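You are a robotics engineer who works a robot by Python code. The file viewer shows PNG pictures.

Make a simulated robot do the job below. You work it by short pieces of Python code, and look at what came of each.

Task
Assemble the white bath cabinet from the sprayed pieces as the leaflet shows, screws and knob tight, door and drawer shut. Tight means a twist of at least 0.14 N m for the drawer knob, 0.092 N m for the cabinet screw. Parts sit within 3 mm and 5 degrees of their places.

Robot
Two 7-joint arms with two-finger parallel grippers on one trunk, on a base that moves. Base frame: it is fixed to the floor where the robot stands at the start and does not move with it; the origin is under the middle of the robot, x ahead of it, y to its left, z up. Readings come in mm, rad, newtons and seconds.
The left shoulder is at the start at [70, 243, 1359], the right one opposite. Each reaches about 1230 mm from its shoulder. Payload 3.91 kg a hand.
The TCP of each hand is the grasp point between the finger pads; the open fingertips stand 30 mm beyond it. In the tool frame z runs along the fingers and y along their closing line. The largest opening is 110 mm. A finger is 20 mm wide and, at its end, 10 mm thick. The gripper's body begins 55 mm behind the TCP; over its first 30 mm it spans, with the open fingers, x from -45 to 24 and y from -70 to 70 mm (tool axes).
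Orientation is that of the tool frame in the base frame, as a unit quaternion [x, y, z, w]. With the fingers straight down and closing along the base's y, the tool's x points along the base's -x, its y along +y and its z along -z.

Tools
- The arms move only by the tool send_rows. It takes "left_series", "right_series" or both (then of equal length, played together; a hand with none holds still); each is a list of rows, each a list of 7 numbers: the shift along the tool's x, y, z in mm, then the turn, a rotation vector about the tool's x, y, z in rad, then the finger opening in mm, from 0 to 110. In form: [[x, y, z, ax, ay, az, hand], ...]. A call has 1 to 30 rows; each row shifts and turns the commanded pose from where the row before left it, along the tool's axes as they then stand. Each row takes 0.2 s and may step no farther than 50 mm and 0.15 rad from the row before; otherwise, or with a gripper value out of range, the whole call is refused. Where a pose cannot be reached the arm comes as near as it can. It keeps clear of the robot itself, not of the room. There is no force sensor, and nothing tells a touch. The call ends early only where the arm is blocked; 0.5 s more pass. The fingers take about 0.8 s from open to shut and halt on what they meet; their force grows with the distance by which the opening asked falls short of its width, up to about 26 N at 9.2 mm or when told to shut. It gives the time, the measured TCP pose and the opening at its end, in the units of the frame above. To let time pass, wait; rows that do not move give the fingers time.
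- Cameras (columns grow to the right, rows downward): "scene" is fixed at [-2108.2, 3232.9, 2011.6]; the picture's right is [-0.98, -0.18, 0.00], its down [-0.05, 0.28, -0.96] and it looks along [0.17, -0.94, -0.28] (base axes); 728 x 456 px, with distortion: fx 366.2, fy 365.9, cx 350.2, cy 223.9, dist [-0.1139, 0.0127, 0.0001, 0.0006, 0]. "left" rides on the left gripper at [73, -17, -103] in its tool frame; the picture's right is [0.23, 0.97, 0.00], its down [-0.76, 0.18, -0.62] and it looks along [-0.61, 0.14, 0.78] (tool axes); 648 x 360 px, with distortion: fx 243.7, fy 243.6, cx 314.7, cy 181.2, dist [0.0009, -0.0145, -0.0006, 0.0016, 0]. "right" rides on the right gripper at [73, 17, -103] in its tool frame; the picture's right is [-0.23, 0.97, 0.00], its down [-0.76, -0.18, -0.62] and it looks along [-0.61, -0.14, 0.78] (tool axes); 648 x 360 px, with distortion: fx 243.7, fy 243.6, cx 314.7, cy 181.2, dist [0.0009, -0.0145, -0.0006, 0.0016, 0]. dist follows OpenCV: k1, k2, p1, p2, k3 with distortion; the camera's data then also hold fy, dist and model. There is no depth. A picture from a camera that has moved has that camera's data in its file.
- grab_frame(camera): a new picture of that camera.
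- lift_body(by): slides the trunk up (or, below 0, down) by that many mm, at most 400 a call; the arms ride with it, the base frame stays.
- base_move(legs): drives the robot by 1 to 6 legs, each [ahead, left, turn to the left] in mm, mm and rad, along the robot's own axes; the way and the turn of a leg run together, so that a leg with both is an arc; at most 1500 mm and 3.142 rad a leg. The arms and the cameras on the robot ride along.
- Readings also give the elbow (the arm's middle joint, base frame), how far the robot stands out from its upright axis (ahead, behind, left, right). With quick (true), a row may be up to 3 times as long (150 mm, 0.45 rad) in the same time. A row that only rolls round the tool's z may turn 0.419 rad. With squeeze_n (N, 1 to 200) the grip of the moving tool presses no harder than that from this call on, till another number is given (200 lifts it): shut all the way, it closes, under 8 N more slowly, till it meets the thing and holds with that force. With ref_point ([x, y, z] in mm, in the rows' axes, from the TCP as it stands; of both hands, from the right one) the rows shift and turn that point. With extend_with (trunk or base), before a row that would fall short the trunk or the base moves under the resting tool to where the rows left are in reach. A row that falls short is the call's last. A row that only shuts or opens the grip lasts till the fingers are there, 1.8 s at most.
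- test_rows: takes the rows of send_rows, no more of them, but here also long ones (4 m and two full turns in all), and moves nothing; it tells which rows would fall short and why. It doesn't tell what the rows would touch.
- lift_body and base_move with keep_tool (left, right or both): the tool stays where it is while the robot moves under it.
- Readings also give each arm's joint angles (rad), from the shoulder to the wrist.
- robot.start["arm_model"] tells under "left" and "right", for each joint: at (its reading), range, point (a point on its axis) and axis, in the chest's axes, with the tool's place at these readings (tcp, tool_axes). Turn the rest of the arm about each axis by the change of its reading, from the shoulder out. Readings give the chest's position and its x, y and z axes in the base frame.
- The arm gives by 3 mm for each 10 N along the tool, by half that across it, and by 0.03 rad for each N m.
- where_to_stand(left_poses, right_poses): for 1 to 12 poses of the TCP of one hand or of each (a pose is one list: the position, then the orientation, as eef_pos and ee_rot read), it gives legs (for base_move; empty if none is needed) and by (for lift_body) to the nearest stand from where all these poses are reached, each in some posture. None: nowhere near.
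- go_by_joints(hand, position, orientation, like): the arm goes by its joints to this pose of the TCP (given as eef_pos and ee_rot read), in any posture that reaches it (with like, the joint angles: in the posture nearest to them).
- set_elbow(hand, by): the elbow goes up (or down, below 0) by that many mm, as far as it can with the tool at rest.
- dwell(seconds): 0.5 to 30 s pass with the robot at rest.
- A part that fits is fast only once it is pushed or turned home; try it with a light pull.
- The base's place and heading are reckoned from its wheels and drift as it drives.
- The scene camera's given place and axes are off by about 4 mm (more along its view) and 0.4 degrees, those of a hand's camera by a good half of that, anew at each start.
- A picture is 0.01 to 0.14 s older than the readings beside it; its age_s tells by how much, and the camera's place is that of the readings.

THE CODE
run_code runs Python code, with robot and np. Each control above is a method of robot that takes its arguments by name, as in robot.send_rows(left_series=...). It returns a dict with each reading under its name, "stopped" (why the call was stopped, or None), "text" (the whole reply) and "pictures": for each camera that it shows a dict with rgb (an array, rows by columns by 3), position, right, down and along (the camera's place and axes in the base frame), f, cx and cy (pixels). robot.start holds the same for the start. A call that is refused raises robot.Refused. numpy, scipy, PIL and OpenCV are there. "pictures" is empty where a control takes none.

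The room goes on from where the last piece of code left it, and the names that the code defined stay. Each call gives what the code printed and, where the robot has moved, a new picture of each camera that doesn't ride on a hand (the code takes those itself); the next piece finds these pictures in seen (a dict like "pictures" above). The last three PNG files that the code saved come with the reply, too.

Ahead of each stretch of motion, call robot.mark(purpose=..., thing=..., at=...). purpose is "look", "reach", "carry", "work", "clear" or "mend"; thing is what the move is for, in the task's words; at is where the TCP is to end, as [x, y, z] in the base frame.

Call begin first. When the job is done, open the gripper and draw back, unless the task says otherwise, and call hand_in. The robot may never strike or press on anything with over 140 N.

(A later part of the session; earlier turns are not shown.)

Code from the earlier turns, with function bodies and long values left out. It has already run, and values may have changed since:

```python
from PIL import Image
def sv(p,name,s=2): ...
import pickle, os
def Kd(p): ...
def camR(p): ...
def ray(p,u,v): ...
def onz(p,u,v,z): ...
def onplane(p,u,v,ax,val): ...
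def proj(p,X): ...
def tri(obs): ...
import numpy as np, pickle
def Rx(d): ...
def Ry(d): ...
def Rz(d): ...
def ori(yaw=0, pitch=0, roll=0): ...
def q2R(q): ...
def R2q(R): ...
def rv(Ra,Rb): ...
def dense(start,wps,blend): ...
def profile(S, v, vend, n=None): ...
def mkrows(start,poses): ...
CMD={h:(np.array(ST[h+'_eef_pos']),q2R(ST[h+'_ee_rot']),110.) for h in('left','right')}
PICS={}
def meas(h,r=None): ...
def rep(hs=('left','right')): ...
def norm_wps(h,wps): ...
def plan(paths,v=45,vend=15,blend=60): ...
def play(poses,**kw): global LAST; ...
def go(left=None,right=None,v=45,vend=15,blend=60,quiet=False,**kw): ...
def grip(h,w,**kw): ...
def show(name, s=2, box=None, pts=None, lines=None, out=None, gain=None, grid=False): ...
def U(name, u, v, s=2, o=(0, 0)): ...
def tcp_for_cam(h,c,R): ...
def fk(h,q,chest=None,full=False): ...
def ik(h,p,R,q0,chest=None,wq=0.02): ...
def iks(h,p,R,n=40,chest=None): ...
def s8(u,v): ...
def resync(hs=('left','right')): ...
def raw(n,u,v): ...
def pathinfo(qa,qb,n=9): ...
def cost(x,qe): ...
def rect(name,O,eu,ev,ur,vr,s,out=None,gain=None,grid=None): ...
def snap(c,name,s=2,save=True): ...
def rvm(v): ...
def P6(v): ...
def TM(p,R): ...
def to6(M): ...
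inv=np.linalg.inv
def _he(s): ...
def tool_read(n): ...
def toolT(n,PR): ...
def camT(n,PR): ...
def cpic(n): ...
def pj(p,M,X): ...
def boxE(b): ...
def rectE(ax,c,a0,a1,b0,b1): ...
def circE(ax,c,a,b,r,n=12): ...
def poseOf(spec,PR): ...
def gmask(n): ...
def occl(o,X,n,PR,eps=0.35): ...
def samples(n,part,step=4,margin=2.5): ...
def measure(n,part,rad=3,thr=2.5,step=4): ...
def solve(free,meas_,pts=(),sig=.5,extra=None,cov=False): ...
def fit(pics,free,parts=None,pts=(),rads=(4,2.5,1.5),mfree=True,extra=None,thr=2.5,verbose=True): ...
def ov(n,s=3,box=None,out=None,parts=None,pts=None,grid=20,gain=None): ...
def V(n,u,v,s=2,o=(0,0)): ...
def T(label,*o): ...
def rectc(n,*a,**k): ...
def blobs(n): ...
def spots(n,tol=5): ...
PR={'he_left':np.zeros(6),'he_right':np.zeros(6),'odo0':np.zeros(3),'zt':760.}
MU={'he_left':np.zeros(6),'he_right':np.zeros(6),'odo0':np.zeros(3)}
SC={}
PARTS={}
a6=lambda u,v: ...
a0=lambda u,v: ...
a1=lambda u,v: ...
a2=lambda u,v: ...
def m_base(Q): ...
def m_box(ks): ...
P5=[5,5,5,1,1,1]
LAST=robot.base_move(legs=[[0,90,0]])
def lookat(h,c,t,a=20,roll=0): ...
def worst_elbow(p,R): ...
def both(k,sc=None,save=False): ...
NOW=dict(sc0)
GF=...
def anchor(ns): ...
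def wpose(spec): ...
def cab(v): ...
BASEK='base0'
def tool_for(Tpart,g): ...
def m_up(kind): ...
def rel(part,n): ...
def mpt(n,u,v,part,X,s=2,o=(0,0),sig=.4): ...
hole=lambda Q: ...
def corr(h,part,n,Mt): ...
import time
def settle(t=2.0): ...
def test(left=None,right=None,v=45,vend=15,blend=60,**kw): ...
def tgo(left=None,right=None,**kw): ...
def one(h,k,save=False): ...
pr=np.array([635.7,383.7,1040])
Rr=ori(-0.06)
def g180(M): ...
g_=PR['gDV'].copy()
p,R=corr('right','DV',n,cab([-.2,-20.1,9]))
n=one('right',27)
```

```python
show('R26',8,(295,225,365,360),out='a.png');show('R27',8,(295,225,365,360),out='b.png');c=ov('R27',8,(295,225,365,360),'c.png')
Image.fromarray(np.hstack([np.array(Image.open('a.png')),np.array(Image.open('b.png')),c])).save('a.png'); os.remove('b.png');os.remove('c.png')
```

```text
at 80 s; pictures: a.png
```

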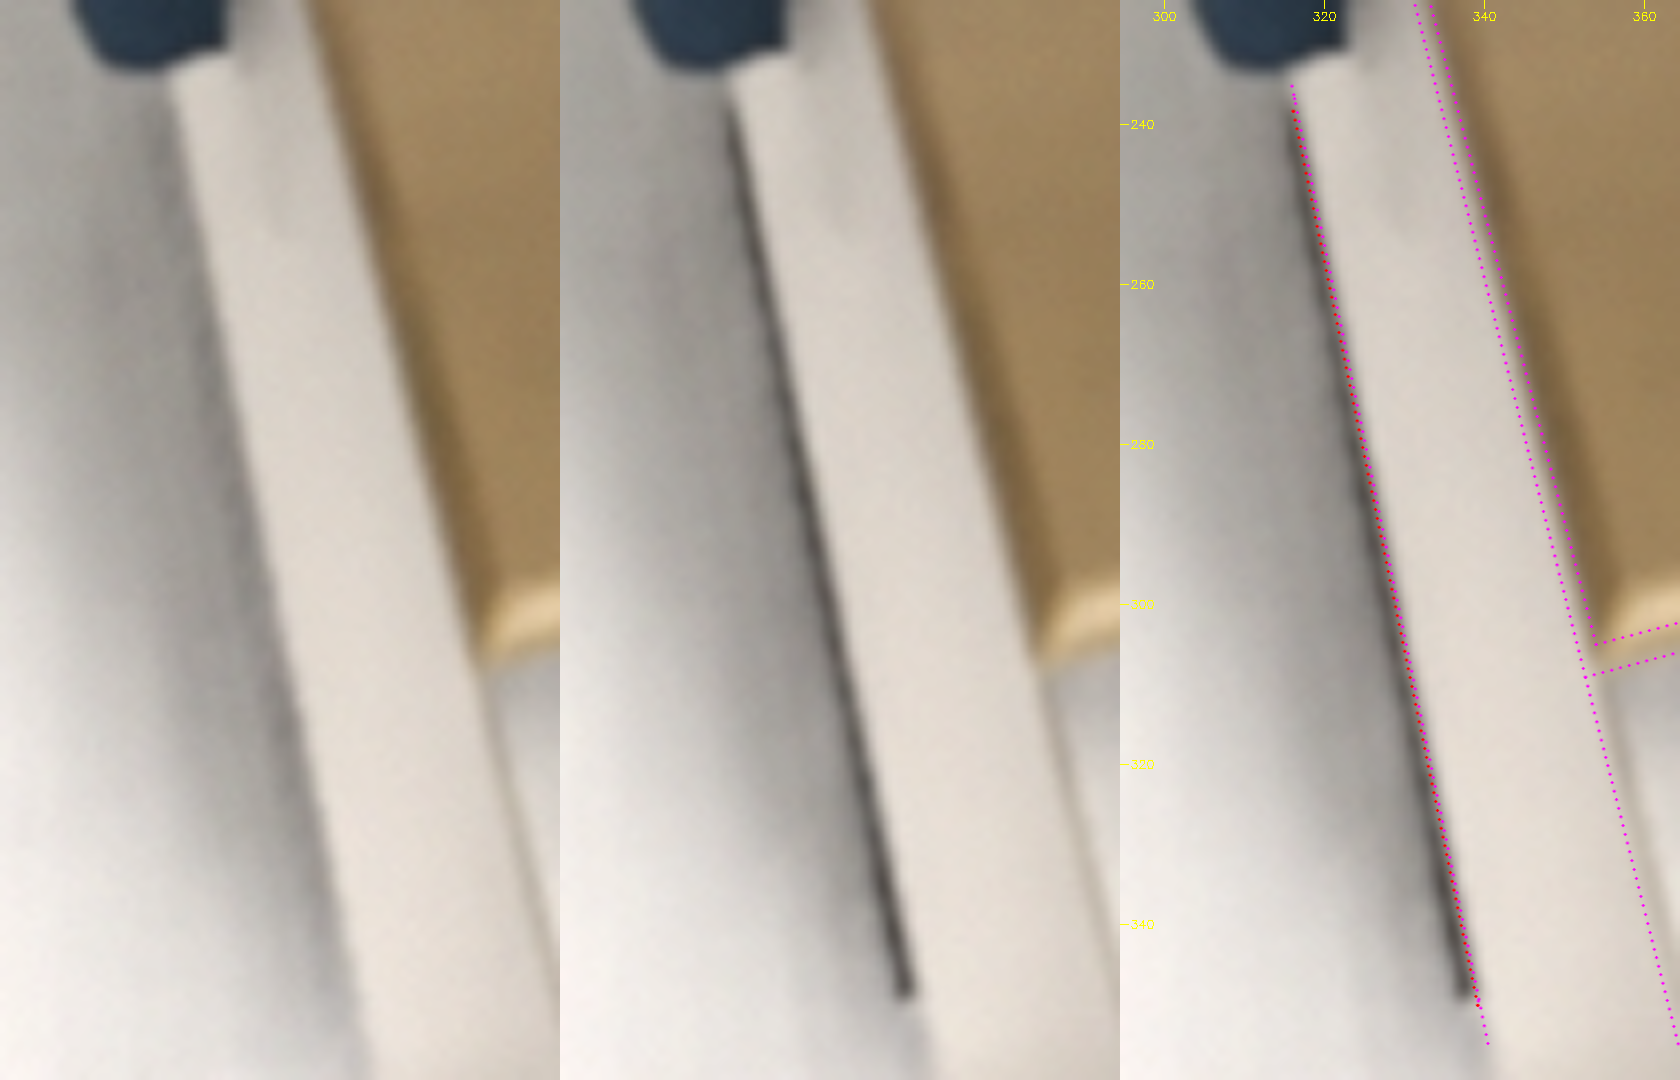

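```python
from scipy.spatial import cKDTree
_measure0=measure
def measure(n,part,rad=3,thr=2.5,step=4):
    m=_measure0(n,part,rad,thr,step)
    if m is None: return m
    held=[q for q,s in SC[n].items() if q!=part and isinstance(s,tuple) and s[0]=='tool']
    if held:
        o=np.vstack([samples(n,q,step=2)[2] for q in held])
        if len(o):
            k=cKDTree(o).query(m['uv'])[0]>3.5
            if k.sum()==0: return None
            for a in('I','t','uv','nr','w'): m[a]=m[a][k]
    return m
PR['m_R27']*=0; res=fit(['R27'],dict(gDV=[.1,.1,.3,.05,.05,.05]),rads=(4,3,2,1.5)); print(rel('DV','R27'))
res=fit(['R26'],dict(gDV=[.1,.1,.3,.05,.05,.05]),rads=(3,2,1.5)); print(rel('DV','R26'))
robot.mark(purpose='mend',thing='divider',at=(p-[0,0,10]).tolist())
p2=p+[0,1.2,0]
play({'right':[(p-[0,0,7],R,0),(p-[0,0,2],R,0),(p2-[0,0,1],R,0),(p2-[0,0,1],R,0)]})
settle(); n=one('right',28); res=fit([n],dict(gDV=[.1,.1,.3,.05,.05,.05]),rads=(4,3,2,1.5)); print(rel('DV',n)); show(n,8,(295,225,365,360),out='a.png')
```

```text
R27 base:111/0.48 LS:161/0.29 DV:192/0.27 RS:110/0.26 pts [0.2] m [-0.56  1.92  1.06  0.22  0.21  0.05]
  gDV [ 74.84  -0.44 183.74  -0.16 179.81   0.22] +- [0.09 0.07 0.21 0.05 0.03 0.03]
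[ -0.904 -20.703   6.862  -0.699   0.278  -0.046]
R26 base:109/0.36 LS:169/0.26 DV:187/0.21 RS:184/0.16 pts [0.4] m [-0.93  1.06  1.19  0.02  0.06 -0.1 ]
  gDV [ 74.85  -0.43 183.74  -0.16 179.8    0.25] +- [0.09 0.07 0.21 0.05 0.03 0.03]
[  0.912 -17.534  10.373  -0.306   0.261  -0.002]
R28 base:110/0.37 LS:170/0.24 DV:188/0.23 RS:185/0.15 pts [0.3] m [-0.92 -0.47  0.35  0.09  0.05 -0.01]
  gDV [ 74.85  -0.47 183.52  -0.16 179.81   0.25] +- [0.09 0.07 0.21 0.05 0.03 0.03]
[  0.265 -18.118   8.664   0.097  -0.081   0.02 ]
at 81 s; pictures: scene, a.png
```

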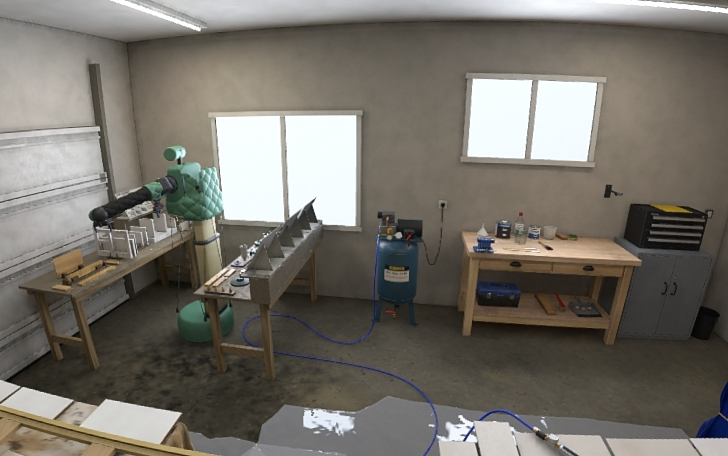

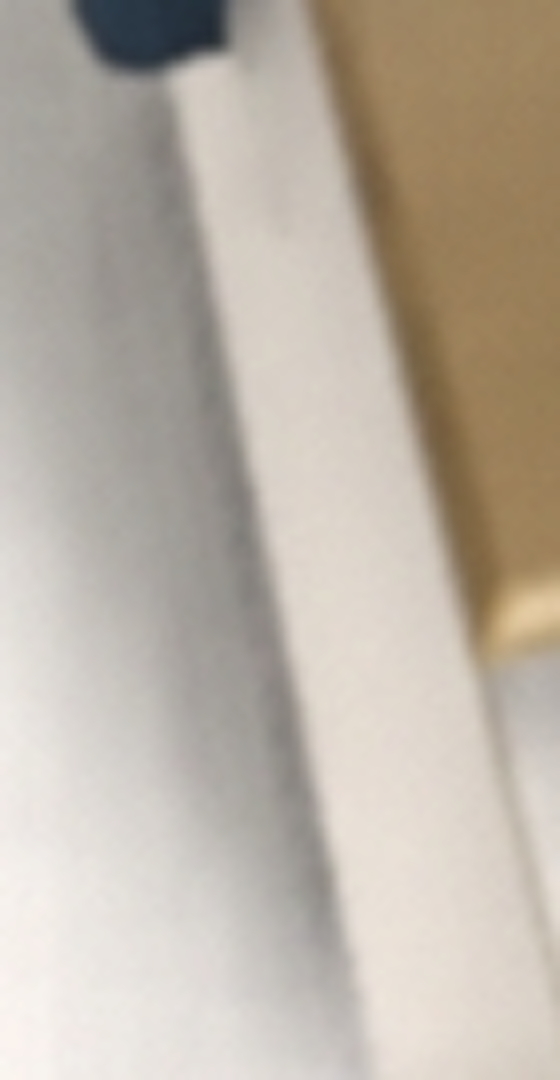

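```python
robot.mark(purpose='work',thing='divider',at=(p2-[0,0,10]).tolist())
play({'right':[(p2-[0,0,d],R,0) for d in (2.5,4.5,7,9.5,12)]});rep(['right'])
settle(); n=one('right',29); res=fit([n],dict(gDV=[.1,.1,.3,.05,.05,.05]),rads=(4,3,2,1.5)); print(rel('DV',n)); show(n,8,(295,225,365,360),out='a.png')
```

```text
right pos [622.8 -93.3 995.9] err [ 3.1  1.3 -0.5] rot err deg [-0.08  0.3   0.1 ] w 14.7 j [1.475, 1.047, -1.986, 1.567, 1.517, -1.068, 0.539] elb [219.8, -286.2, 1433.4]
t 82.4 stopped None trunk [-926.0, 14.0] base [-145.8, 407.0, -0.002]
R29 base:112/0.34 LS:163/0.20 DV:158/0.33 RS:176/0.15 pts [0.6] m [-2.37  0.69  1.72 -0.03 -0.04 -0.03]
  gDV [ 74.85  -0.47 183.44  -0.16 179.81   0.27] +- [0.09 0.07 0.2  0.05 0.03 0.03]
[  0.109 -18.944  -0.373  -0.018   0.025   0.014]
at 82 s; pictures: scene, a.png
```

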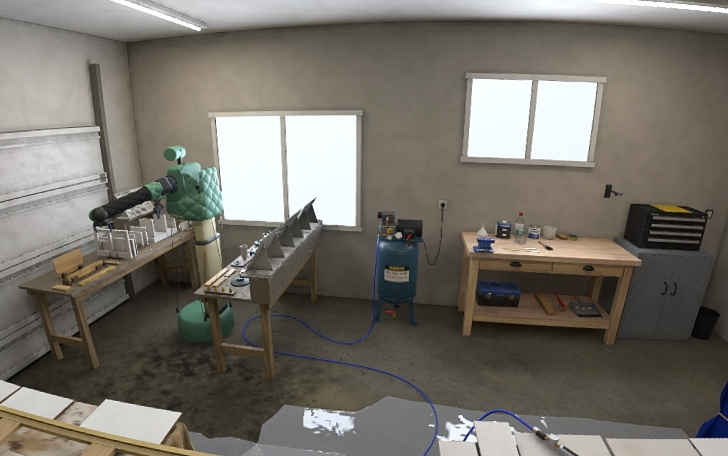

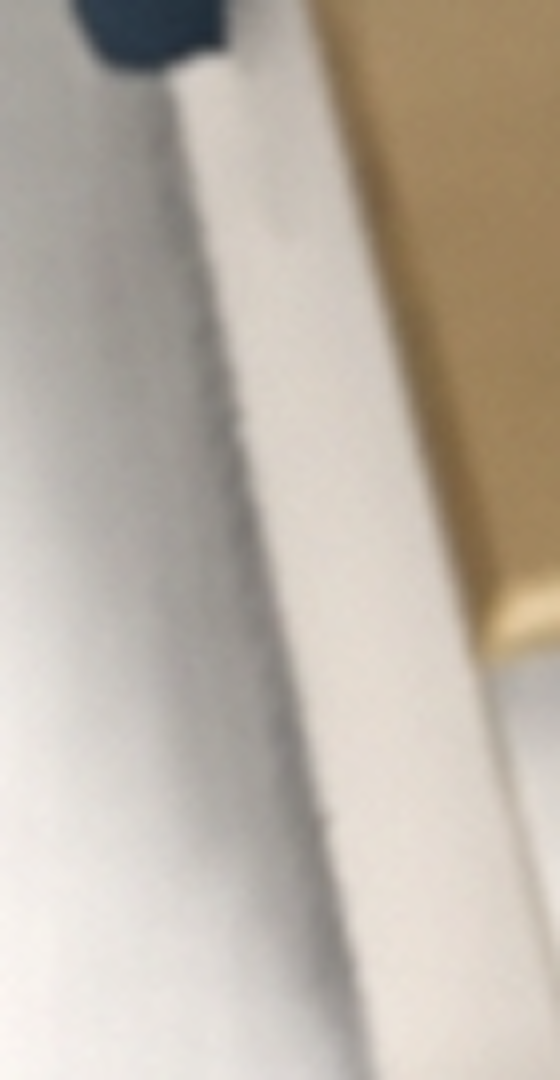

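```python
T('stand corner',('R1',655,590),('R0',1295-645,719-185)); T('stand left corner',('R2',341,467),('L18',960,0)) if 0 else None
print([onplane(*V('R2',341,467),0,x).round() for x in (800,820,840)])
p,R,_=CMD['right']
robot.mark(purpose='clear',thing='divider',at=(p+[0,0,100]).tolist())
play({'right':[(p-[0,0,2],R,0),(p,R,45),(p,R,45)]})
PR['cDV']=np.array([-.3,-19.7,-.7,0,0,0]); NOW['DV']=('on','base0','cDV')
pr=np.array([632,487.85,1030]);Rr=ori(-0.05)
robot.mark(purpose='reach',thing='back panel',at=pr.tolist())
tgo(right=[(p+[0,0,125],R,45),([630,330,1115],Rr,45),(pr+[0,0,50],Rr,34),(pr,Rr,34)],blend=50)
settle(); n=one('right',30,True); res=fit([n],{}); anchor([n])
```

```text
stand corner [ 811.  -381.5  979.1] [(-0.5, 0.1), (0.6, -0.1)]
[array([ 800.,  161., 1012.]), array([820., 179., 980.]), array([840., 198., 949.])]
right pos [ 633.   488.5 1029.5] err [ 1.   0.6 -0.5] rot err deg [-0.11  0.23  0.05] w 34.0 j [1.45, 0.276, -1.892, 1.508, 1.466, -1.211, 1.267] elb [446.5, 50.4, 1406.3]
t 88.2 stopped None trunk [-926.0, 14.0] base [-145.8, 407.0, -0.002]
R30 LS:23/0.20 shelf:187/0.30 back:161/0.20 door0:120/0.13 top0:114/0.16 pts [] m [-0.36 -0.31 -0.24  0.21 -0.08  0.08]
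right true-cmd [ 0.75  0.5  -0.  ] [-0.24  0.19 -0.1 ]
at 88 s; pictures: scene, R30.png
```

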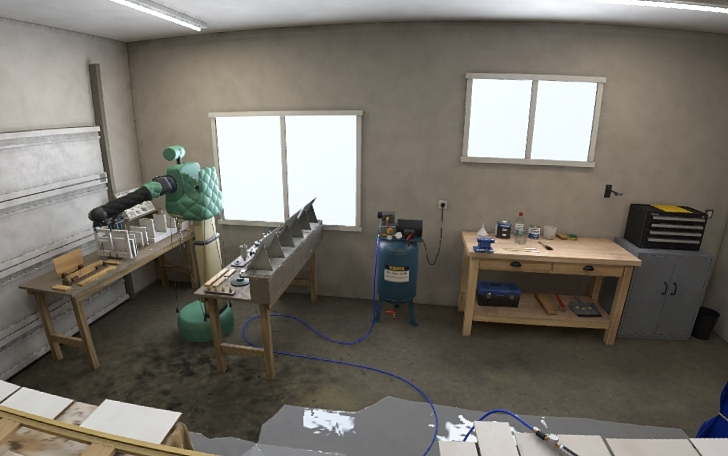

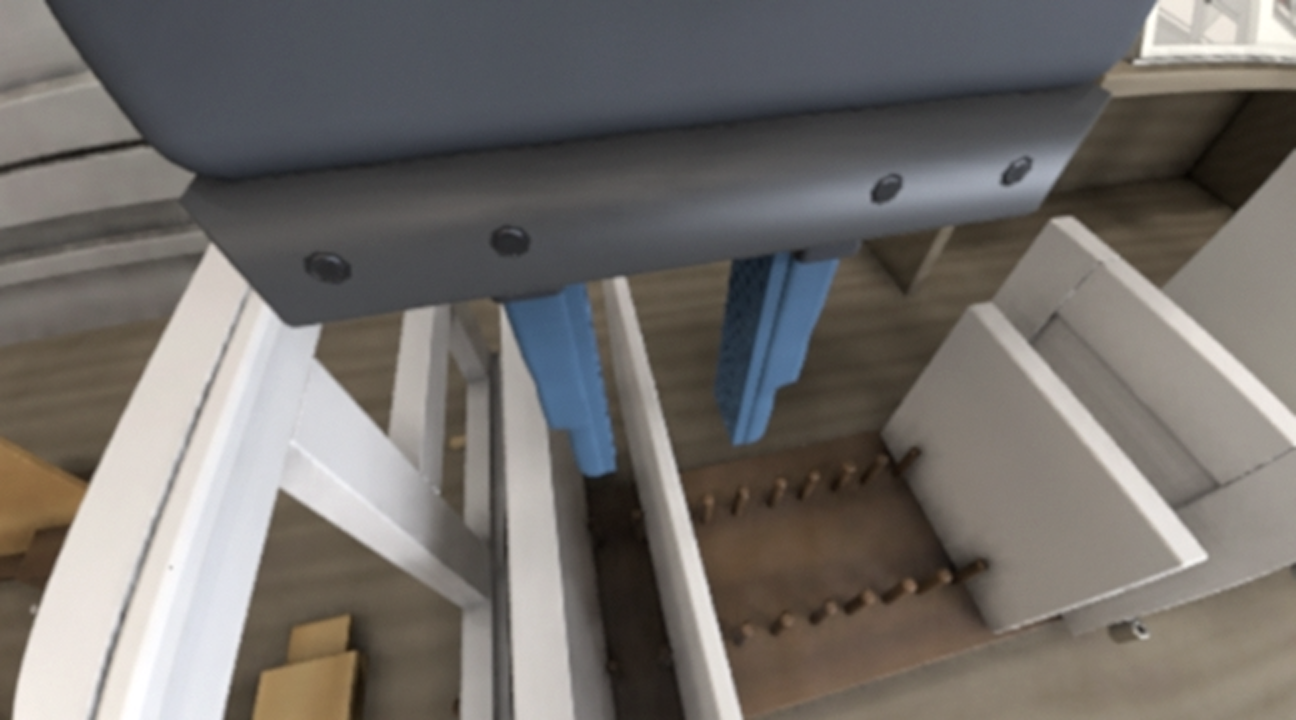

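```python
a7=lambda u,v:('L7',u,v,6,(120,150))
T('top near back',a7(72,638),('L6',15,500),('L19',1163,545))
T('bot near back',a7(650,1245),('L6',322,712))
T('open near top front',a7(428,538),('L6',166,476))
yb=601
for nm,uv in dict(top_far=(535,275),bot_far=(532,521),seam_near=(1123,603),open1_tn=(1024,556),open1_tf=(709,395),open1_bf=(674,605),stile_tf=(674,375),dr_tf=(557,317),dr_bf=(554,404),dr_bn=(659,472),low_tf=(554,429),low_bf=(551,497),low_bn=(649,585),dowel_t=(590,309),dowel_b=(580,536),dowel_t2=(935,474)).items():
    print(nm,onplane(*V('L19',*uv),1,yb).round(1))
show('L19',5,(250,125,480,360),out='a.png',grid=20); show('L6',5,(0,200,220,360),out='b.png',grid=20)
```

```text
top near back [ 436.1  602.9 1047.3] [(-1.0, 0.1), (1.6, -0.5), (0.8, 0.3)]
bot near back [435.2 602.4 782.5] [(-0.0, 0.0), (0.0, -0.0)]
open near top front [ 471.5  589.8 1014.8] [(0.1, -0.4), (-0.1, 0.4)]
top_far [ 832.5  601.  1045.8]
bot_far [836.5 601.  778.3]
seam_near [ 435.5  601.  1016.6]
open1_tn [ 469.6  601.  1015.4]
open1_tf [ 641.4  601.  1016.8]
open1_bf [641.7 601.  830.2]
stile_tf [ 671.4  601.  1018.5]
dr_tf [ 800.9  601.  1018.6]
dr_bf [802.4 601.  936. ]
dr_bn [673.6 601.  938.4]
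low_tf [801.6 601.  910.4]
low_bf [804.  601.  831.2]
low_bn [669.  601.  828.4]
dowel_t [ 760.   601.  1037.8]
dowel_b [757.9 601.  815.4]
dowel_t2 [ 511.6  601.  1033.3]
at 88 s; pictures: a.png, b.png
```

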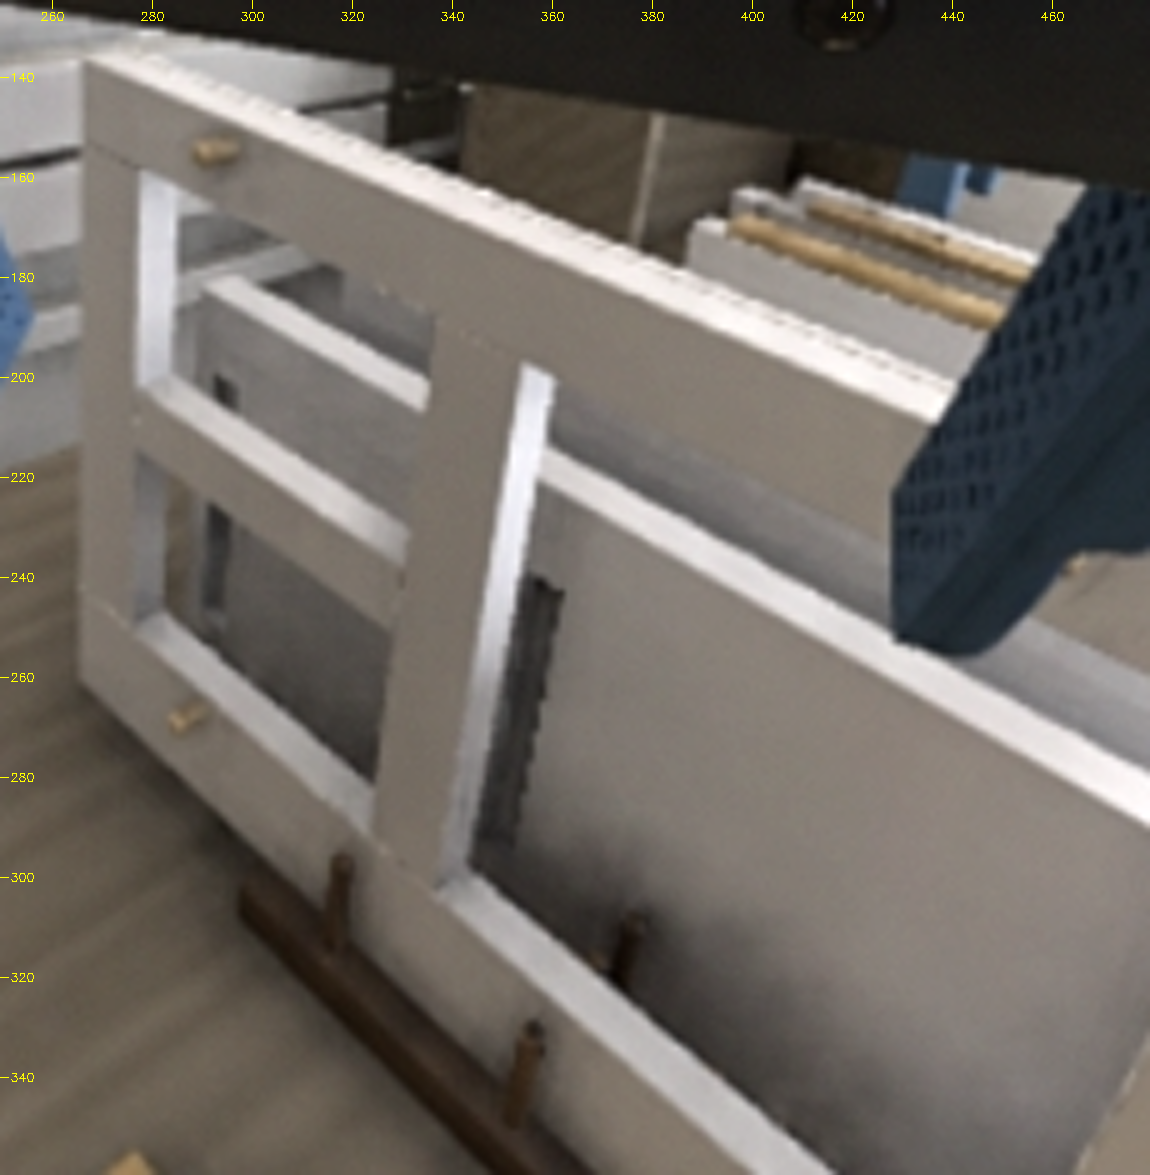

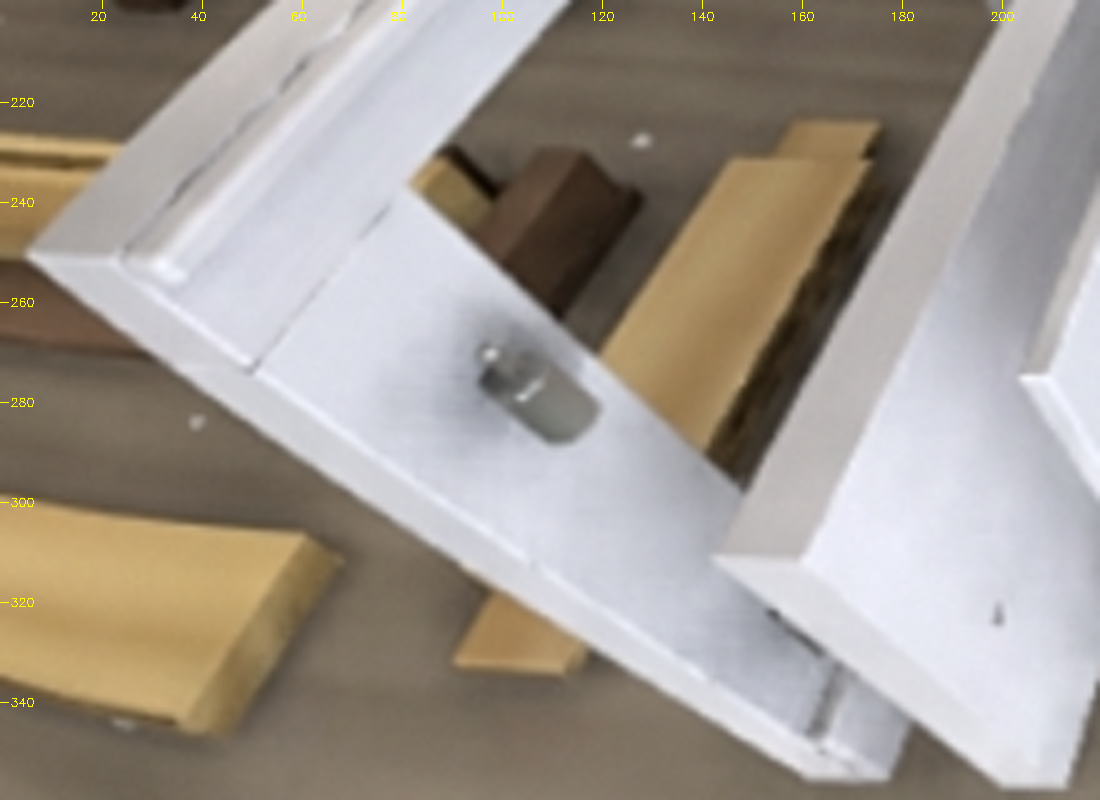

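```python
PR.update(fW=400.,fH=268.,fT=15.,fo=165.5,fs0=-5.,fs1=-35.,fz0=51.,fz1=238.,fm0=131.,fm1=158.)
def m_frame(Q):
    T_=-Q['fT'];W=Q['fW']/2;H=Q['fH'];o=Q['fo']
    B=[[T_,0,-W,W,0,Q['fz0']],[T_,0,-W,W,Q['fz1'],H],[T_,0,o,W,0,H],[T_,0,-W,-o,0,H],[T_,0,Q['fs1'],Q['fs0'],0,H],[T_,0,-o,Q['fs1'],Q['fm0'],Q['fm1']],[T_-6,T_,-W+1,W-1,H-9,H-1],[T_-5,T_,-W,W,0,40]]
    E=[e for e in boxE([T_,0,-W,W,0,H]) if not(e[0][0]==T_ and e[1][0]==T_ and e[0][2]==e[1][2])]
    for y0,y1,z0,z1 in((Q['fs0'],o,Q['fz0'],Q['fz1']),(-o,Q['fs1'],Q['fm1'],Q['fz1']),(-o,Q['fs1'],Q['fz0'],Q['fm0'])):
        E+=rectE(0,0,y0,y1,z0,z1)+rectE(0,T_,y0,y1,z0,z1)
    return B,E
PARTS['frame']=m_frame; PR['FR0']=np.array([636,602,779,0,0,90.])
for n in SC: SC[n]['frame']='FR0'
NOW['frame']='FR0'
# lens corrections
PR['in_left']=np.zeros(5);PR['in_right']=np.zeros(5);MU['in_left']=np.zeros(5);MU['in_right']=np.zeros(5)
s=open('h2.py').read()
def pj(p,M,X,Q=None):
    Q=PR if Q is None else Q; c=Q['in_'+p['cam']]
    Xc=(X-M[:3,3])@M[:3,:3];z=np.maximum(Xc[...,2],1e-3);x=Xc[...,0]/z;y=Xc[...,1]/z;r2=x*x+y*y;k=p['dist']
    f=1+(k[0]+c[3]*.01)*r2+(k[1]+c[4]*.01)*r2*r2
    return np.stack([(p['f']+c[0])*(x*f+2*k[2]*x*y+k[3]*(r2+2*x*x))+p['cx']+c[1],(p['fy']+c[0])*(y*f+k[2]*(r2+2*y*y)+2*k[3]*x*y)+p['cy']+c[2]],-1),r2
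i0=s.index('def solve');i1=s.index('MS=[');exec(s[i0:i1].replace("camT(n,Q),X)","camT(n,Q),X,Q)").replace("np.array(fn(Q),float))[0]","np.array(fn(Q),float),Q)[0]"))
def cpic(n):
    M=camT(n,PR);p=dict(PICS[n]);c=PR['in_'+p['cam']];p.update(position=M[:3,3],right=M[:3,0],down=M[:3,1],along=M[:3,2],f=p['f']+c[0],fy=p['fy']+c[0],cx=p['cx']+c[1],cy=p['cy']+c[2],dist=p['dist']+np.r_[c[3:]*.01,0,0,0]);return p
allp=['L0','L1','L2','L6','R2','R3','R6','L7','R7','L8','R8','L9','L10','L18','R18','L19','R19','R20','R21','R24','R25','R26','R28','R30']
FD={k:2. for k in 'fW fH fT fo fs0 fs1 fz0 fz1 fm0 fm1'.split()}
PR['gLS']=np.array([84.72,0.02,185.16,-0.02,180.02,0.08])
fit(allp,dict(FR0=P5,**FD),parts=['frame'],mfree=False,rads=(6,4,2),verbose=False)
GF.update(FD,FR0=P5,cLS=[.3,.3,.3,.3,.1,.1],cRS=[.3,.3,.3,.3,.1,.1],gRS=[1,.3,1,.2,.3,.2],gDV=[1,.3,1,.2,.3,.2],in_left=[1,1,1,.3,.3],in_right=[1,1,1,.3,.3],bH=2.)
t0=time.time();res=fit(allp,GF,rads=(2,1.5));print(time.time()-t0)
```

```text
L0 base:76/0.08 LS:165/0.18 DV:166/0.39 RS:130/0.29 shelf:76/0.11 back:126/0.12 door0:76/0.15 top0:104/0.13 frame:204/0.12 pts [0.2, 0.2, 0.1, 0.0] m [ 0.24  0.13 -0.18 -0.02  0.    0.03]
L1 base:68/0.08 LS:118/0.15 DV:114/0.43 RS:110/0.34 shelf:54/0.13 back:109/0.09 door0:68/0.16 top0:83/0.09 frame:204/0.11 pts [0.1, 0.1, 0.1, 0.0] m [-0.15 -0.16 -0.83 -0.02 -0.05  0.  ]
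L2 LS:95/0.09 DV:124/0.29 RS:162/0.14 shelf:36/0.08 back:70/0.16 door0:64/0.18 top0:99/0.17 frame:248/0.19 pts [0.1, 0.1, 0.1] m [ 0.61  0.26 -0.08  0.07  0.09  0.03]
L6 base:196/0.15 LS:171/0.23 DV:78/0.28 RS:159/0.21 shelf:80/0.11 back:119/0.20 door0:60/0.13 top0:117/0.17 frame:226/0.17 pts [0.2, 0.2, 0.0, 0.2, 0.1, 0.1, 0.2, 0.2] m [-1.07  0.07  0.02  0.03 -0.09 -0.01]
R2 base:160/0.16 LS:2/0.61 DV:21/0.35 RS:37/0.18 shelf:21/0.19 back:21/0.20 door0:57/0.22 top0:14/0.38 pts [0.1, 0.3] m [ 0.17 -0.76  0.11 -0.04 -0.02 -0.11]
R3 base:76/0.25 pts [0.3] m [ 0.36  0.36  0.2   0.03 -0.    0.02]
R6 base:214/0.13 door0:76/0.19 pts [0.2, 0.2, 0.2, 0.1, 0.0, 0.1, 0.6] m [-0.65  0.91  1.56 -0.03  0.01  0.02]
L7 base:164/0.23 LS:128/0.20 DV:112/0.16 RS:92/0.17 shelf:22/0.15 back:141/0.21 door0:56/0.17 top0:163/0.20 frame:271/0.23 pts [0.2, 0.1, 0.1, 0.0, 0.1, 0.0] m [ 0.92  1.8  -1.11  0.08 -0.06  0.05]
R7 base:164/0.18 DV:1/0.06 RS:31/0.32 shelf:18/0.17 door0:104/0.60 pts [0.0, 0.2, 0.2, 0.2, 0.1, 0.1] m [ 0.3   0.33 -0.68  0.04  0.03 -0.01]
L8 base:3/0.11 LS:292/0.25 DV:159/0.26 RS:200/0.21 shelf:70/0.30 back:141/0.16 door0:106/0.14 top0:114/0.08 frame:210/0.13 pts [0.2, 0.1, 0.1] m [-0.19  0.88  1.08 -0.02  0.08  0.04]
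R8 base:204/0.18 back:12/0.27 door0:58/0.14 top0:14/0.11 pts [0.1, 0.2, 0.1, 0.1] m [-0.43  0.38 -0.66 -0.12  0.02  0.02]
L9 LS:206/0.27 DV:230/0.46 RS:138/0.11 back:131/0.15 door0:18/0.16 top0:141/0.13 frame:160/0.23 pts [0.1] m [ 0.81 -0.09  0.2   0.03 -0.06  0.03]
L10 base:86/0.09 LS:176/0.38 DV:60/0.27 RS:138/0.24 shelf:106/0.21 back:72/0.20 door0:212/0.19 frame:39/0.26 pts [0.0, 0.0] m [-1.32  0.07  0.98  0.04 -0.13  0.  ]
L18 base:96/0.23 LS:134/0.15 DV:112/0.31 RS:187/0.32 shelf:94/0.29 back:123/0.17 door0:105/0.23 top0:125/0.08 frame:239/0.14 pts [0.2, 0.1, 0.1] m [-0.64  0.41 -0.28 -0.01 -0.05 -0.06]
R18 base:143/0.09 LS:135/0.34 back:12/0.14 door0:15/0.66 top0:15/0.09 pts [0.1, 0.1, 0.2, 0.1] m [-0.45  0.07 -0.31  0.11  0.01 -0.02]
L19 DV:46/0.15 RS:49/0.29 back:3/0.15 door0:24/0.24 top0:148/0.10 frame:443/0.14 pts [0.0] m [0.05 0.54 0.39 0.03 0.1  0.  ]
R19 LS:151/0.17 DV:194/0.30 RS:295/0.23 shelf:132/0.11 back:144/0.20 door0:133/0.14 top0:102/0.09 frame:182/0.15 pts [] m [-0.78 -0.74  0.52  0.02 -0.06 -0.03]
R20 LS:71/0.18 DV:233/0.39 RS:212/0.36 shelf:105/0.18 back:83/0.20 door0:181/0.26 top0:29/0.08 frame:37/0.25 pts [0.1] m [-0.59 -1.77  0.61  0.1  -0.    0.03]
R21 base:122/0.06 LS:24/0.25 RS:179/0.29 pts [0.1, 0.1] m [ 0.12 -0.57  0.8   0.02 -0.02  0.1 ]
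R24 LS:92/0.15 DV:235/0.19 shelf:147/0.10 back:148/0.10 door0:164/0.14 top0:96/0.11 frame:228/0.16 pts [0.4, 0.1] m [ 0.77  0.11 -0.21 -0.02 -0.11  0.01]
R25 LS:37/0.06 DV:192/0.35 shelf:196/0.16 back:141/0.18 door0:126/0.22 top0:108/0.08 frame:121/0.12 pts [] m [ 0.26 -0.55  0.49  0.01 -0.05 -0.01]
R26 base:95/0.15 LS:182/0.15 DV:184/0.27 RS:217/0.11 pts [0.1] m [-0.13  0.63 -0.1  -0.04  0.05 -0.15]
R28 base:95/0.15 LS:180/0.13 DV:188/0.25 RS:254/0.10 pts [0.1] m [-0.16 -0.92 -0.95  0.02  0.05 -0.07]
R30 LS:23/0.15 shelf:188/0.14 back:162/0.16 door0:120/0.11 top0:115/0.15 frame:315/0.16 pts [] m [ 0.66 -0.41 -0.71  0.11 -0.06 -0.01]
  he_left [ 1.64  0.62 -0.82 -0.12  0.04 -0.28] +- [0.27 0.66 0.69 0.07 0.06 0.05]
  he_right [ 0.09 -0.95 -1.69  0.1   0.04  0.03] +- [0.3  0.54 0.56 0.06 0.05 0.05]
  odo0 [-1.05 -0.31 -0.17] +- [1.13 1.48 0.11]
  odo1 [-0.42 -0.03 -0.05] +- [0.72 0.92 0.07]
  zt 761.36 +- [0.58]
  base0 [546.   -72.71 814.05   0.     0.    -0.06] +- [0.52 0.4  0.57 0.05]
  LS0 [550.88 435.93 785.4   -0.03  -0.09  -0.06] +- [0.58 0.37 0.59 0.04 0.1  0.06]
  DV0 [560.66 383.95 785.1   -0.04  -0.03  -0.01] +- [0.52 0.35 0.58 0.03 0.07 0.06]
  RS0 [550.54 332.06 785.37   0.04   0.02  -0.  ] +- [0.49 0.34 0.57 0.04 0.06 0.06]
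  SH0 [559.65 280.2  780.9    0.13   0.04  -0.03] +- [0.48 0.35 0.73 0.06 0.06 0.07]
  BK0 [458.97 487.91 779.91  -0.04  -0.01  -0.05] +- [0.57 0.4  0.65 0.05 0.06 0.06]
  TP0 [436.07 540.57 778.09   0.05  -0.04  -0.13] +- [0.58 0.44 0.71 0.06 0.06 0.06]
  DR0 [546.2  227.9  779.73  -0.02  -0.01  -0.07] +- [0.48 0.34 0.6  0.04 0.05 0.06]
  bW 399.91 +- [0.37]
  bD 169.69 +- [0.2]
  s0 14.33 +- [0.21]
  s1 134.62 +- [0.21]
  sw 15.64 +- [0.09]
  syL 179.6 +- [0.19]
  syM -19.99 +- [0.14]
  syR -179.43 +- [0.21]
  th 14.92 +- [0.03]
  sD 169.85 +- [0.15]
  sH 200.91 +- [0.26]
  tH 6.15 +- [0.08]
  t0 15.0 +- [0.06]
  t1 134.73 +- [0.15]
  dD 149.73 +- [0.19]
  hx 79.42 +- [0.11]
  shA 151.41 +- [0.19]
  shB 149.98 +- [0.48]
  shT 14.23 +- [0.07]
  bkW 353.27 +- [0.41]
  bkT 5.99 +- [0.05]
  bkH 198.57 +- [0.35]
  tpW 397.51 +- [0.6]
  tpT 17.79 +- [0.07]
  tpD 171.36 +- [0.42]
  drW 189.92 +- [0.18]
  drT 14.67 +- [0.07]
  drH 185.51 +- [0.25]
  tc -0.1 +- [0.08]
  g0 151.32 +- [0.16]
  g1 157.92 +- [0.17]
  gLS [ 83.42   0.04 185.85  -0.05 179.57   0.17] +- [0.85 0.1  0.68 0.09 0.21 0.07]
  fW 399.55 +- [0.39]
  fH 268.55 +- [0.55]
  fT 15.87 +- [0.06]
  fo 165.56 +- [0.16]
  fs0 -5.44 +- [0.1]
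  fs1 -34.62 +- [0.11]
  fz0 49.69 +- [0.53]
  fz1 239.36 +- [0.54]
  fm0 132.69 +- [0.54]
  fm1 157.25 +- [0.53]
  FR0 [635.81 603.22 780.1   -0.1   -0.01  89.91] +- [0.57 0.44 0.78 0.05 0.05 0.06]
  cLS [ -0.52 179.52  -0.41  -0.05  -0.     0.21] +- [0.14 0.21 0.2  0.06 0.05 0.07]
  cRS [  -0.21 -179.32   -0.43   -0.06    0.06    0.09] +- [0.14 0.25 0.25 0.12 0.06 0.08]
  gRS [ 82.94  -0.47 186.64  -0.18 179.44   0.03] +- [0.67 0.21 0.56 0.12 0.18 0.08]
  gDV [ 74.93  -0.72 183.85  -0.02 179.71   0.41] +- [0.59 0.21 0.56 0.12 0.13 0.08]
  in_left [ 0.47 -0.07 -0.29  0.   -0.02] +- [0.17 0.17 0.28 0.06 0.02]
  in_right [ 0.52  0.26 -0.58  0.08 -0.04] +- [0.17 0.17 0.28 0.07 0.03]
  bH 50.5 +- [0.35]
33.70870542526245
at 88 s; pictures: none, as the robot has not moved
```

```python
anchor(['R30'])
p=np.array([631.7,487.9,966]);R=ori(-0.05)
robot.mark(purpose='reach',thing='back panel',at=p.tolist())
go(right=[(p+[0,0,40],R,30),(p,R,28)],v=30,vend=8,quiet=True); grip('right',0); settle()
NOW['back']=('held','right','gBK'); PR['gBK']=np.array([173,0,186,0,180,0.])
n=one('right',31); fit([n],{},parts=['shelf','door0','top0','LS','frame'])
PR['gBK']=g180(inv(toolT(n,PR))@P6(PR['BK0']));print(PR['gBK'])
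res=fit([n],dict(gBK=[.3,.3,.3,.1,.1,.1]),rads=(2,1.5)); ov(n,3,(100,100,540,360),'a.png');
```

```text
right true-cmd [-1.03 -0.1   0.48] [0.1  0.03 0.08]
right pos [631.9 489.  964.8] err [ 0.2  1.1 -1.2] rot err deg [ 0.11 -0.    0.05] w 5.7 j [1.386, 0.25, -1.927, 1.44, 1.422, -1.145, 1.253] elb [445.5, 64.3, 1371.0]
t 91.1 stopped None trunk [-926.0, 14.0] base [-145.8, 407.0, -0.002]
R31 LS:3/0.26 shelf:189/0.14 door0:81/0.14 top0:151/0.31 frame:211/0.25 pts [0.1] m [ 0.09 -1.08  0.01  0.08 -0.07  0.05]
[173.14   -0.976 185.182  -0.067 180.068   0.228]
R31 LS:3/0.26 shelf:189/0.14 back:109/0.63 door0:81/0.14 top0:151/0.31 frame:211/0.25 pts [0.1] m [ 0.09 -1.08  0.01  0.08 -0.07  0.05]
  gBK [173.14  -0.89 185.34  -0.08 180.1    0.22] +- [0.3  0.18 0.29 0.09 0.1  0.07]
at 91 s; pictures: scene, a.png
```

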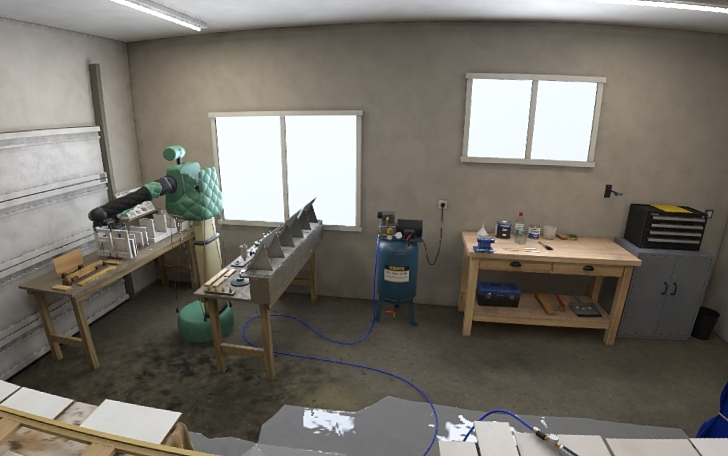

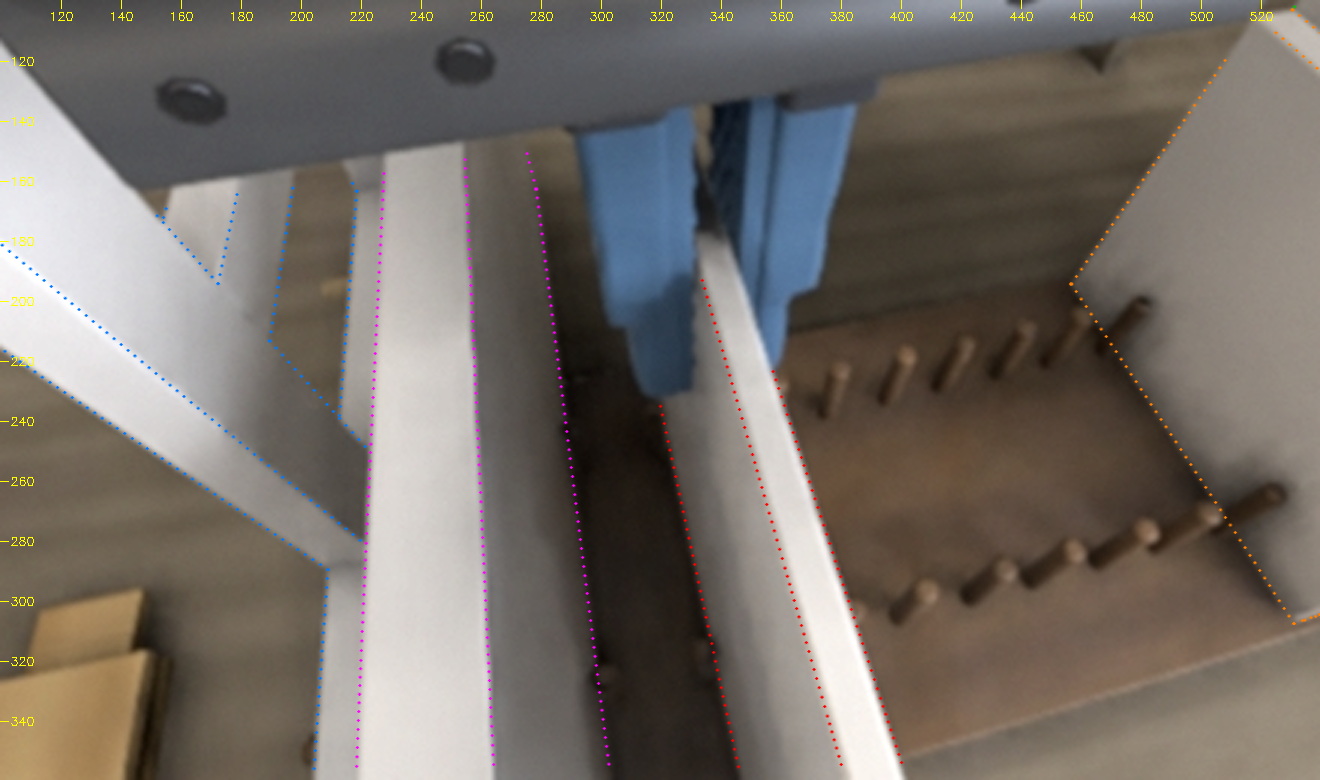

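```python
def bk(dx=0,dy=0,z=0,rx=0,rz=0): return cab([154.3+dx,dy,z,rx,0,rz])@P6([0,PR['bkW']/2,0,0,0,-90])
p0,R_,_=CMD['right']; p1,R1=tool_for(bk(z=212),'gBK'); print(p1,worst_elbow(p1,R1))
robot.mark(purpose='carry',thing='back panel',at=(p1-[0,0,212]).tolist())
pl,Rl=lookat('left',np.array([690,290,1170.]),[700,100,1015]); print(pl)
ok=tgo(right=[(p0+[0,0,315],R_),([630,330,1281],ori(-25)),([660,60,1281],ori(-85)),([p1[0],p1[1],1281],R1),(p1,R1)],blend=90,vend=6)
robot.mark(purpose='look',thing='back panel in the left groove',at=pl.tolist())
if ok: tgo(left=[([590,660,1190],ori(-65,25)),([660,300,1170],Rl),(pl,Rl)],blend=100)
settle(); ns=both(32,save=True)
```

```text
[ 700.888  -69.069 1211.692] (-269, 815)
[ 713.046  175.58  1118.97 ]
right pos [ 704.8  -68.3 1210.9] err [ 3.9  0.8 -0.8] rot err deg [-0.15  0.22  0.42] w 5.8 j [1.7, 0.995, -1.89, 1.517, 1.646, -1.358, 2.065] elb [244.6, -266.1, 1510.3]
t 97.3 stopped None trunk [-926.0, 14.0] base [-145.8, 407.0, -0.002]
left pos [ 714.6  176.8 1120.6] err [1.6 1.2 1.6] rot err deg [0.06 0.14 0.23] w 110.1 j [1.197, 0.166, -1.354, 1.288, 1.414, -1.115, -0.492] elb [429.7, 701.0, 1292.9]
t 101.6 stopped None trunk [-926.0, 14.0] base [-145.8, 407.0, -0.002]
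at 102 s; pictures: scene, L32.png, R32.png
```

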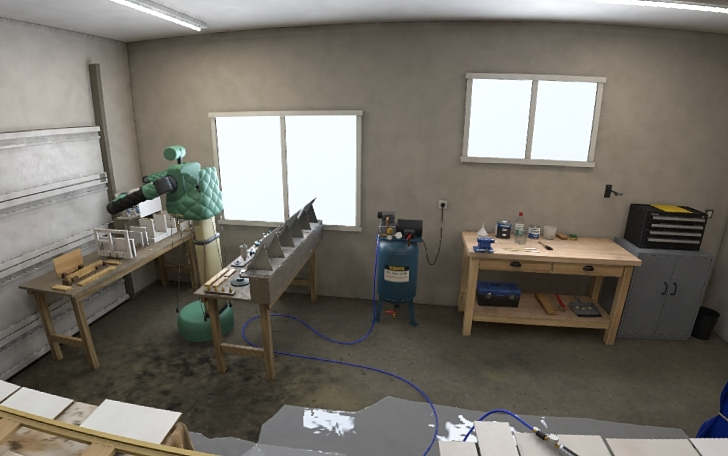

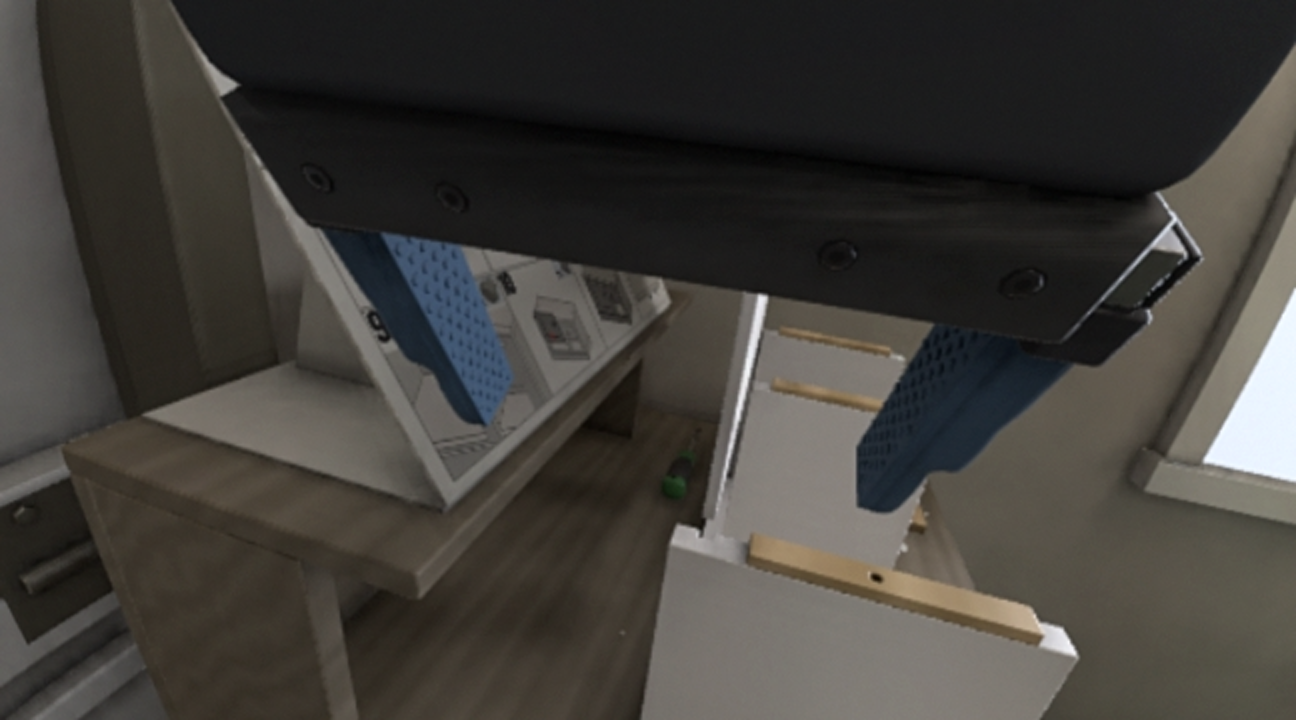

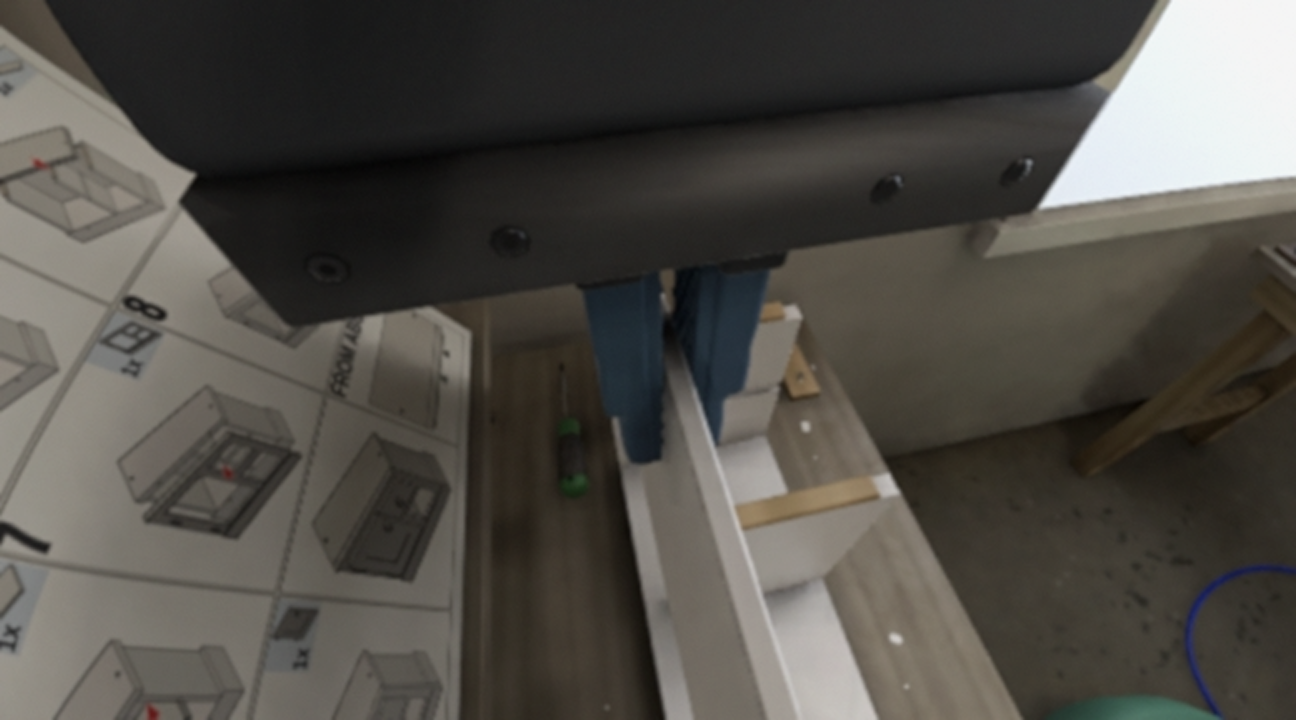

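```python
PR['gd']=5.
_m_up=m_up
def m_up2(kind):
    f0=_m_up(kind)
    def f(Q):
        B,E=f0(Q)
        if kind!='D':
            t=Q['th']/2;s=-1 if kind=='L' else 1;y=s*t;y2=s*(t-Q['gd']);H=Q['sH'];g0,g1=Q['g0'],Q['g1']
            E=E+[[[g0,y,H],[g0,y2,H]],[[g1,y,H],[g1,y2,H]],[[g0,y2,H],[g1,y2,H]]]
            ys=sorted([y2,-y]);B=[[0,g0,-t,t,0,H],[g1,Q['sD'],-t,t,0,H],[g0-1,g1+1,ys[0],ys[1],0,H]]+B[1:]
        return B,E
    return f
PARTS.update(LS=m_up2('L'),RS=m_up2('R'))
PR['tc']=.3
def relb(n): return to6(inv(bk())@poseOf(SC[n]['back'],PR)@np.eye(4)), [(inv(P6(PR[BASEK]))@poseOf(SC[n]['back'],PR)@[x,0,0,1])[:3].round(2) for x in (0,PR['bkW'])]
res=fit(ns,dict(gBK=[.3,.5,.3,.2,.1,.2],cDV=[.3,.3,.3,.3,.1,.1]),rads=(5,3,2,1.5),thr=1.5); print(relb('R32'))
ov('L32',8,(320,140,470,300),'a.png');ov('R32',5,(280,130,480,360),'b.png');
```

```text
L32 base:1/0.30 LS:190/0.22 DV:55/0.15 RS:45/0.13 back:82/0.27 pts [0.2] m [-0.47 -0.02  0.52 -0.21  0.08 -0.01]
R32 base:99/0.15 DV:71/0.26 RS:40/0.21 back:105/0.40 pts [0.3, 0.2] m [-0.81  0.43  0.42 -0.    0.04  0.09]
  gBK [173.13  -0.92 185.44  -0.03 180.13  -0.02] +- [0.3  0.25 0.29 0.12 0.1  0.08]
  cDV [ -0.24 -19.72  -0.55  -0.15   0.     0.02] +- [0.23 0.27 0.24 0.12 0.08 0.09]
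(array([  1.354,   0.404, 208.618,   0.019,  -0.115,   0.366]), [array([154.7 , 175.28, 208.62]), array([ 156.96, -177.98,  209.33])])
at 102 s; pictures: a.png, b.png
```

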